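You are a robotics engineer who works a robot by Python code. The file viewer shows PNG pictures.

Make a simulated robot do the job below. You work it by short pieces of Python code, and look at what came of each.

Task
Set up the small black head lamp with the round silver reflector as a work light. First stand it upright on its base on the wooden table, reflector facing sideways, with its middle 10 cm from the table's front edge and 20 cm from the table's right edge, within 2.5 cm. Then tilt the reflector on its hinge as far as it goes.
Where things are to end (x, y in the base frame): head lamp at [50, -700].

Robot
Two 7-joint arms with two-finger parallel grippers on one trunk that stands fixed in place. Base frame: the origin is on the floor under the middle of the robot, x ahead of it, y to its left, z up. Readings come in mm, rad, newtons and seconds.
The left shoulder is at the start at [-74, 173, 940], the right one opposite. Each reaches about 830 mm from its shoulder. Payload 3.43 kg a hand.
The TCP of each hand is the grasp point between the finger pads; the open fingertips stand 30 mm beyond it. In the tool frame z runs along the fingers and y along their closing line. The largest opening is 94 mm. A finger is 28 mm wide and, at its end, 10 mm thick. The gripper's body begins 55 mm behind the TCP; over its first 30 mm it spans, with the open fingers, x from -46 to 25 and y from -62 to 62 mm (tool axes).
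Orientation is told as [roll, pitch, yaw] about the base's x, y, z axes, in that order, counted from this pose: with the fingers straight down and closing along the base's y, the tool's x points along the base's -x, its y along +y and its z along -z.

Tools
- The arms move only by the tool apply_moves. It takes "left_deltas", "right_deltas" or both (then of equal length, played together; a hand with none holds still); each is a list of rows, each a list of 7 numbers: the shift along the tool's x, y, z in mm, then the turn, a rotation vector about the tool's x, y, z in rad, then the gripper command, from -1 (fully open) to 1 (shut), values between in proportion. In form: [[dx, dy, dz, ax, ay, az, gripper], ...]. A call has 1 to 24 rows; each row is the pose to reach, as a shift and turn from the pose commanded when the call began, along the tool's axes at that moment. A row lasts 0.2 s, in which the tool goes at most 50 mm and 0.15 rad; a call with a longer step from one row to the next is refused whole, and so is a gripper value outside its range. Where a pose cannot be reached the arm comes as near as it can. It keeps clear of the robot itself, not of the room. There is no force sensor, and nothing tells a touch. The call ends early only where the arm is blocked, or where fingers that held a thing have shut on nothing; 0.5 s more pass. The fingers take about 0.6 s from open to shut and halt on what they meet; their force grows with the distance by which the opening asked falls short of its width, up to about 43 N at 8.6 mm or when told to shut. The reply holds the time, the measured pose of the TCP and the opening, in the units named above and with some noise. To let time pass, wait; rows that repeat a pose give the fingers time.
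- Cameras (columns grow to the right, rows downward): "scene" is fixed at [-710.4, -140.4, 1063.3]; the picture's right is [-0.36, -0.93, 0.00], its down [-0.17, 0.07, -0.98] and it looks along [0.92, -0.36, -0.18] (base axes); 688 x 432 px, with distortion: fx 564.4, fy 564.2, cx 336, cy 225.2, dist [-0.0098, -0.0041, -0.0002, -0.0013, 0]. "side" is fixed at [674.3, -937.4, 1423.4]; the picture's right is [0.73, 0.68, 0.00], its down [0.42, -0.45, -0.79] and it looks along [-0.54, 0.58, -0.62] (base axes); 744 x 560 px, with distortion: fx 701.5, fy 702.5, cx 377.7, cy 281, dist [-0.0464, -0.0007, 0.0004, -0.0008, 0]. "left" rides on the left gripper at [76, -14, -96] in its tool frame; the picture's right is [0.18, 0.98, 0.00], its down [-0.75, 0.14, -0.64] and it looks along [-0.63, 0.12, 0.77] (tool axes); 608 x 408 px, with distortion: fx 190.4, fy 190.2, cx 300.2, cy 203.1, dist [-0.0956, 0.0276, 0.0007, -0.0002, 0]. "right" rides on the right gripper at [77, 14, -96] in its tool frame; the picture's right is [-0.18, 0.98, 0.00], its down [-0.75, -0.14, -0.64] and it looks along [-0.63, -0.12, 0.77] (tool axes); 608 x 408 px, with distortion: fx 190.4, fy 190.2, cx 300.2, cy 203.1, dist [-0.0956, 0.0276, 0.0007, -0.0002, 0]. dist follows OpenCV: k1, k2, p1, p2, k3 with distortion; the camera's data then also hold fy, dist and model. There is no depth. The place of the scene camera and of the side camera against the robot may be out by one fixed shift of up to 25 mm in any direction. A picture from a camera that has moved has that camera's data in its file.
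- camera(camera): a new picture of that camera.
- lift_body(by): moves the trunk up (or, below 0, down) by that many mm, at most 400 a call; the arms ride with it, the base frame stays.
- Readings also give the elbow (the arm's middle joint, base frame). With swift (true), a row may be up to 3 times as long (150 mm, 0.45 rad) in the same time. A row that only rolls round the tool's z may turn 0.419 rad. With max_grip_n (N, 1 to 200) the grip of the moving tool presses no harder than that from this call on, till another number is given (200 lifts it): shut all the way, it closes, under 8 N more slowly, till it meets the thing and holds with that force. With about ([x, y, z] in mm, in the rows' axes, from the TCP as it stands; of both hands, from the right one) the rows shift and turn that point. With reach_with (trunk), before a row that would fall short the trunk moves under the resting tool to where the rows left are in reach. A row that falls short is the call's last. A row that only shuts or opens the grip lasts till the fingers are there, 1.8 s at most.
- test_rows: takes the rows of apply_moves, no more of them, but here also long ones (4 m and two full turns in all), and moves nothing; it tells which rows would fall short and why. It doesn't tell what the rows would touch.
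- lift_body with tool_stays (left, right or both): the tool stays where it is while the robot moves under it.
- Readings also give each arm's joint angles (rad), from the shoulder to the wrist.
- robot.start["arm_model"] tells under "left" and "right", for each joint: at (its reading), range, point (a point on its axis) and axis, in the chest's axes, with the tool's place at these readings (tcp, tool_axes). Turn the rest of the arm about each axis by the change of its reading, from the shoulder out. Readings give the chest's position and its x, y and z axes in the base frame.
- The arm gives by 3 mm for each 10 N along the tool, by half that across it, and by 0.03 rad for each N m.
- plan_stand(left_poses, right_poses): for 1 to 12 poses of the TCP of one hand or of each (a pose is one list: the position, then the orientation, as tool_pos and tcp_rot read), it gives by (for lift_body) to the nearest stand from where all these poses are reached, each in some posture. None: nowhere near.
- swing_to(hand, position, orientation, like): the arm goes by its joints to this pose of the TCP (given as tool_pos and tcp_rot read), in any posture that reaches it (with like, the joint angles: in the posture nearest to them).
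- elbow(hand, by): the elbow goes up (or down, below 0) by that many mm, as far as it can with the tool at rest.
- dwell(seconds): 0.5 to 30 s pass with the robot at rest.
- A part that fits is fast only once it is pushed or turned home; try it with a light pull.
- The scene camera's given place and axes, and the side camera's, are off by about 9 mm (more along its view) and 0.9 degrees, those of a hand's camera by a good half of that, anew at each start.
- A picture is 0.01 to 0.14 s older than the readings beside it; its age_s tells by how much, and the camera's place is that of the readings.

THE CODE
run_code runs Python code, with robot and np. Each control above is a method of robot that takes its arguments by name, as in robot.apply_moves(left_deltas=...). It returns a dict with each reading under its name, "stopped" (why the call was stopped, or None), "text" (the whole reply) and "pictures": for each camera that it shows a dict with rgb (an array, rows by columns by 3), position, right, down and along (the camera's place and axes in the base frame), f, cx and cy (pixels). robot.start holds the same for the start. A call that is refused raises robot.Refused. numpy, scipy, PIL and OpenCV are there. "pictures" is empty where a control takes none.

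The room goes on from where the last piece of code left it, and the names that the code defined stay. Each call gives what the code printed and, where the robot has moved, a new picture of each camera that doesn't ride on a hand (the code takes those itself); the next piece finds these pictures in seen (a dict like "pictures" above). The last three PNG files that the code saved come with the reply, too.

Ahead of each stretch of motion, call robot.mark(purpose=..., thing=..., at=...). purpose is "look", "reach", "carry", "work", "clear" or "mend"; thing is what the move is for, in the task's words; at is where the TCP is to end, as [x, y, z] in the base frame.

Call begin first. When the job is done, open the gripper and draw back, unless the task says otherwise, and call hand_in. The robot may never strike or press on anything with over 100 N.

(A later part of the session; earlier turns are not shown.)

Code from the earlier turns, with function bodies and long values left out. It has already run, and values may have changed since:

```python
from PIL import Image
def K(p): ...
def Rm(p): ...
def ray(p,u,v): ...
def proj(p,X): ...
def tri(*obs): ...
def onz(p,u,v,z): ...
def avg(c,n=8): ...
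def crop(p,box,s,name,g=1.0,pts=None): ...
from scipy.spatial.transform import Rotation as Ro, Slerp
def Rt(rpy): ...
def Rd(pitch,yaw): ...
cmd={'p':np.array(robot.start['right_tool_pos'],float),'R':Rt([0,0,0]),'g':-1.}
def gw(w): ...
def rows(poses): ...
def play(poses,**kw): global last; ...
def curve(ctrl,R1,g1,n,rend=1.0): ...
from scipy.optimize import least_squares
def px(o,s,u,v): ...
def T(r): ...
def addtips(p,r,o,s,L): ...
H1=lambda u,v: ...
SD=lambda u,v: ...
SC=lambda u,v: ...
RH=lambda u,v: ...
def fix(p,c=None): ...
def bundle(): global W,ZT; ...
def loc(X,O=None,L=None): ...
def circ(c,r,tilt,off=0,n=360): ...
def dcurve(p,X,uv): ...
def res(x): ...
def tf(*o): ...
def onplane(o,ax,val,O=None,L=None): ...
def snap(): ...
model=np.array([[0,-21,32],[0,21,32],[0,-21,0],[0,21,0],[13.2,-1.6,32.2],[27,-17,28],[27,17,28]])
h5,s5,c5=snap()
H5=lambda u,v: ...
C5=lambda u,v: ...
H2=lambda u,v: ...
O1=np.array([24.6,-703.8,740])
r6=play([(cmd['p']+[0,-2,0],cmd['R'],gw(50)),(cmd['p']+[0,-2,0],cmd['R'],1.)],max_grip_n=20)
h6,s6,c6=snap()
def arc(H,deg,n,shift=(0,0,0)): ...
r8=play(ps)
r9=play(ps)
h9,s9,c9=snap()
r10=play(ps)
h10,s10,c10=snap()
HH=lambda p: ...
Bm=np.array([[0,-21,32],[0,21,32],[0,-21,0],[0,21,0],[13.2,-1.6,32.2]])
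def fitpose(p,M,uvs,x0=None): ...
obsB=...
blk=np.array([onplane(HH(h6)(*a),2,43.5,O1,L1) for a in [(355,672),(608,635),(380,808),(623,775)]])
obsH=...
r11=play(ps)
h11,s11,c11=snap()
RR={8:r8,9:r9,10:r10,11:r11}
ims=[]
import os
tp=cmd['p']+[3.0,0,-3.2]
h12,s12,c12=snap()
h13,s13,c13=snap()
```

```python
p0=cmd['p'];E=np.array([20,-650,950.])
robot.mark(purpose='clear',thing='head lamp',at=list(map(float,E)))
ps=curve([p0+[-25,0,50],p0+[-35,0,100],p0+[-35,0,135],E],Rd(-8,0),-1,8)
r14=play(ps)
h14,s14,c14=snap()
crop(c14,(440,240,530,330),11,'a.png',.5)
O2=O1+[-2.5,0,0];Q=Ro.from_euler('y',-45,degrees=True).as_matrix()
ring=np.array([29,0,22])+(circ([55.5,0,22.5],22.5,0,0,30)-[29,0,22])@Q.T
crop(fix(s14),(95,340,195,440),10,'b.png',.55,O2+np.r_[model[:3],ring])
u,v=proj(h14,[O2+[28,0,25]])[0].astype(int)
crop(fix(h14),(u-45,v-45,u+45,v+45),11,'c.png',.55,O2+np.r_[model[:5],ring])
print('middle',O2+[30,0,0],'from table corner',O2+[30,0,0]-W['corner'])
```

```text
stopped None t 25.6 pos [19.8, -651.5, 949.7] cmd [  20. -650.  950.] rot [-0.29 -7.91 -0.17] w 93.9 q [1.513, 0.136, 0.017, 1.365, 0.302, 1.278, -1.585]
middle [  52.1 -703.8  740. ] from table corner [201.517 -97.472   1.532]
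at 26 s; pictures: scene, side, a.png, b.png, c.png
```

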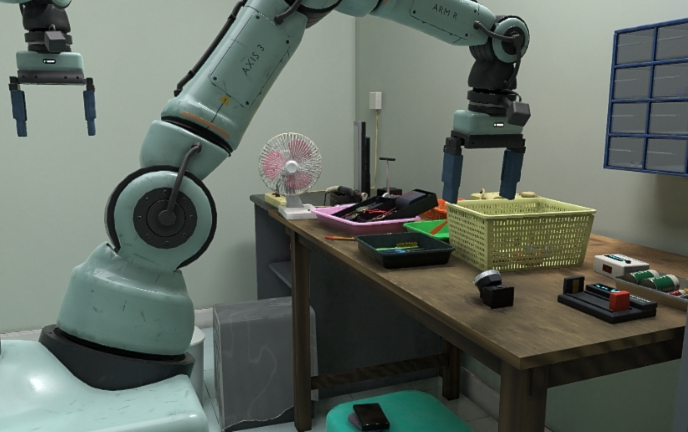

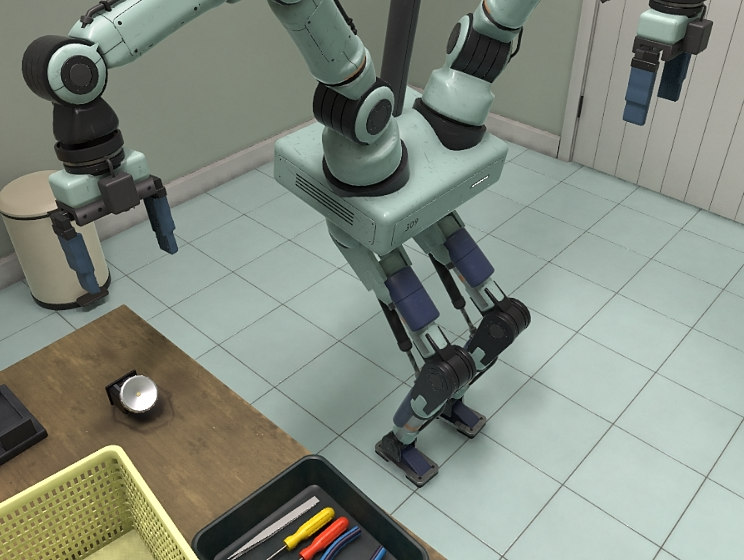

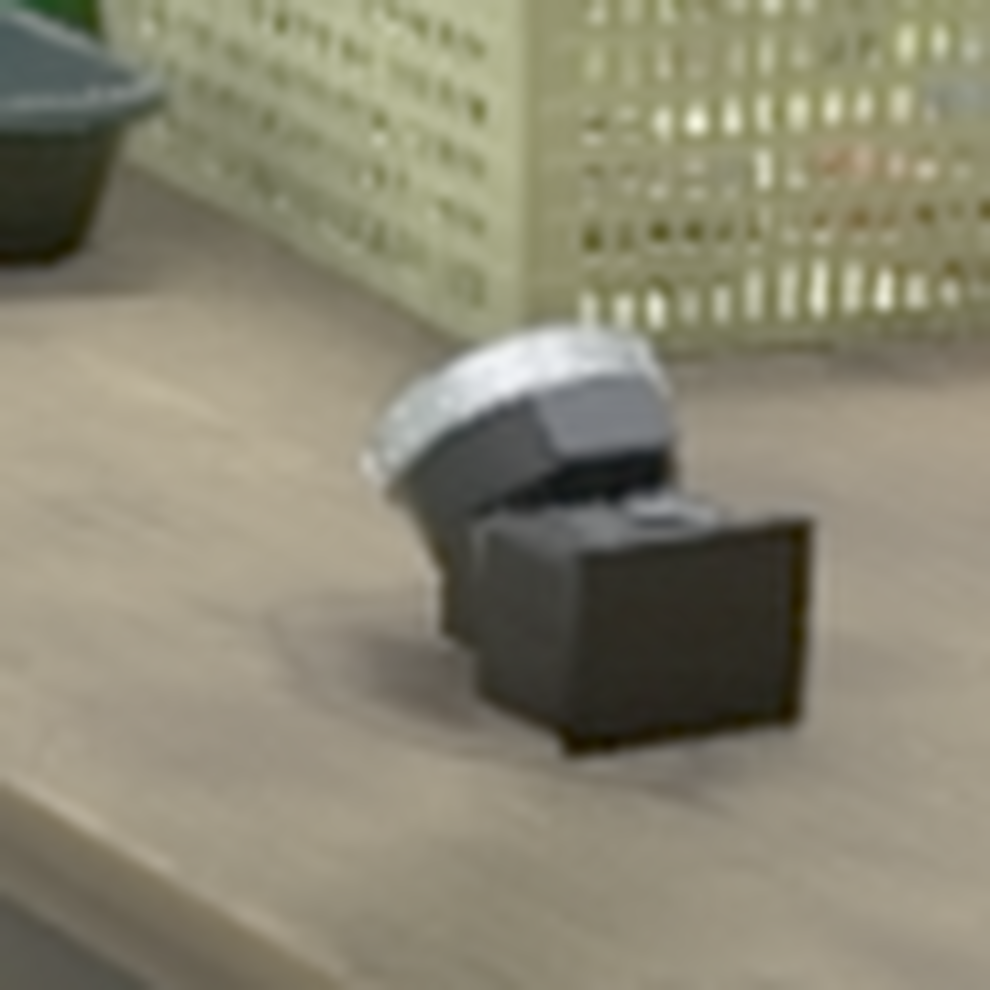

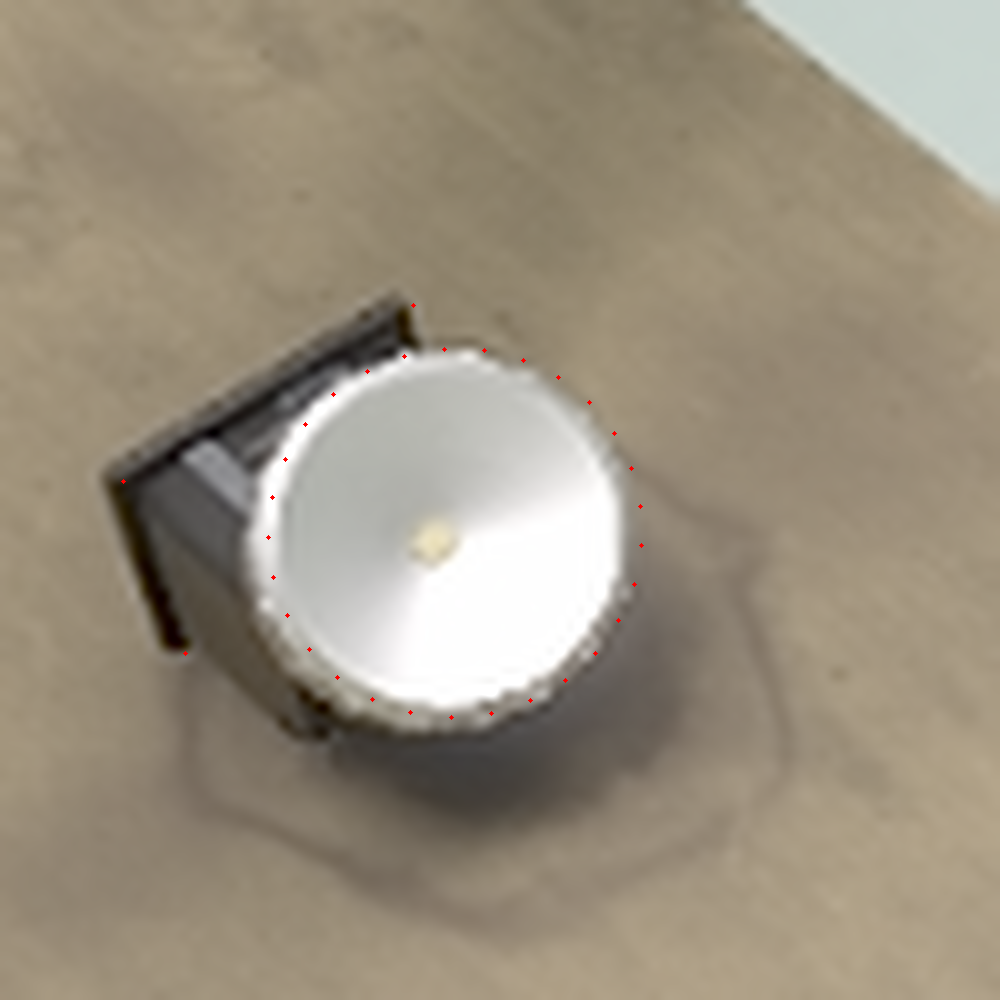

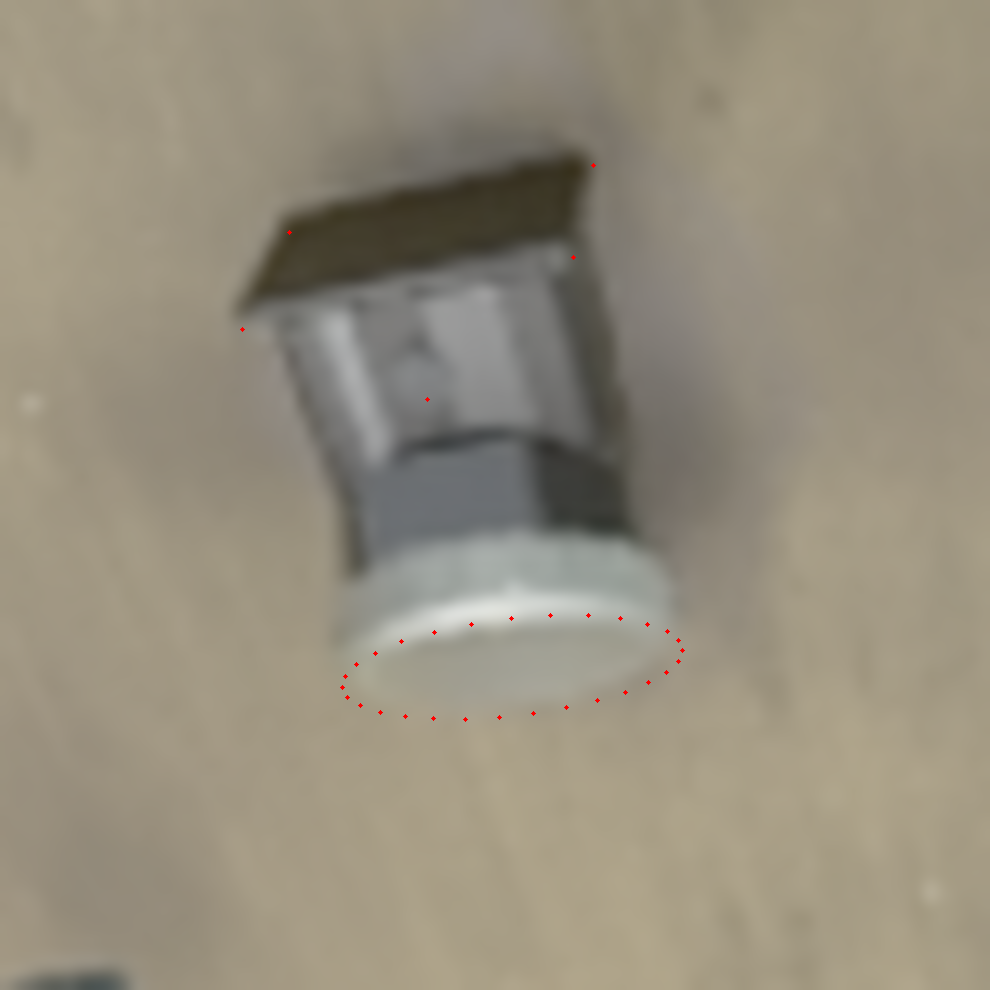

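Request:
hand_in()

```text
Handed in.
```

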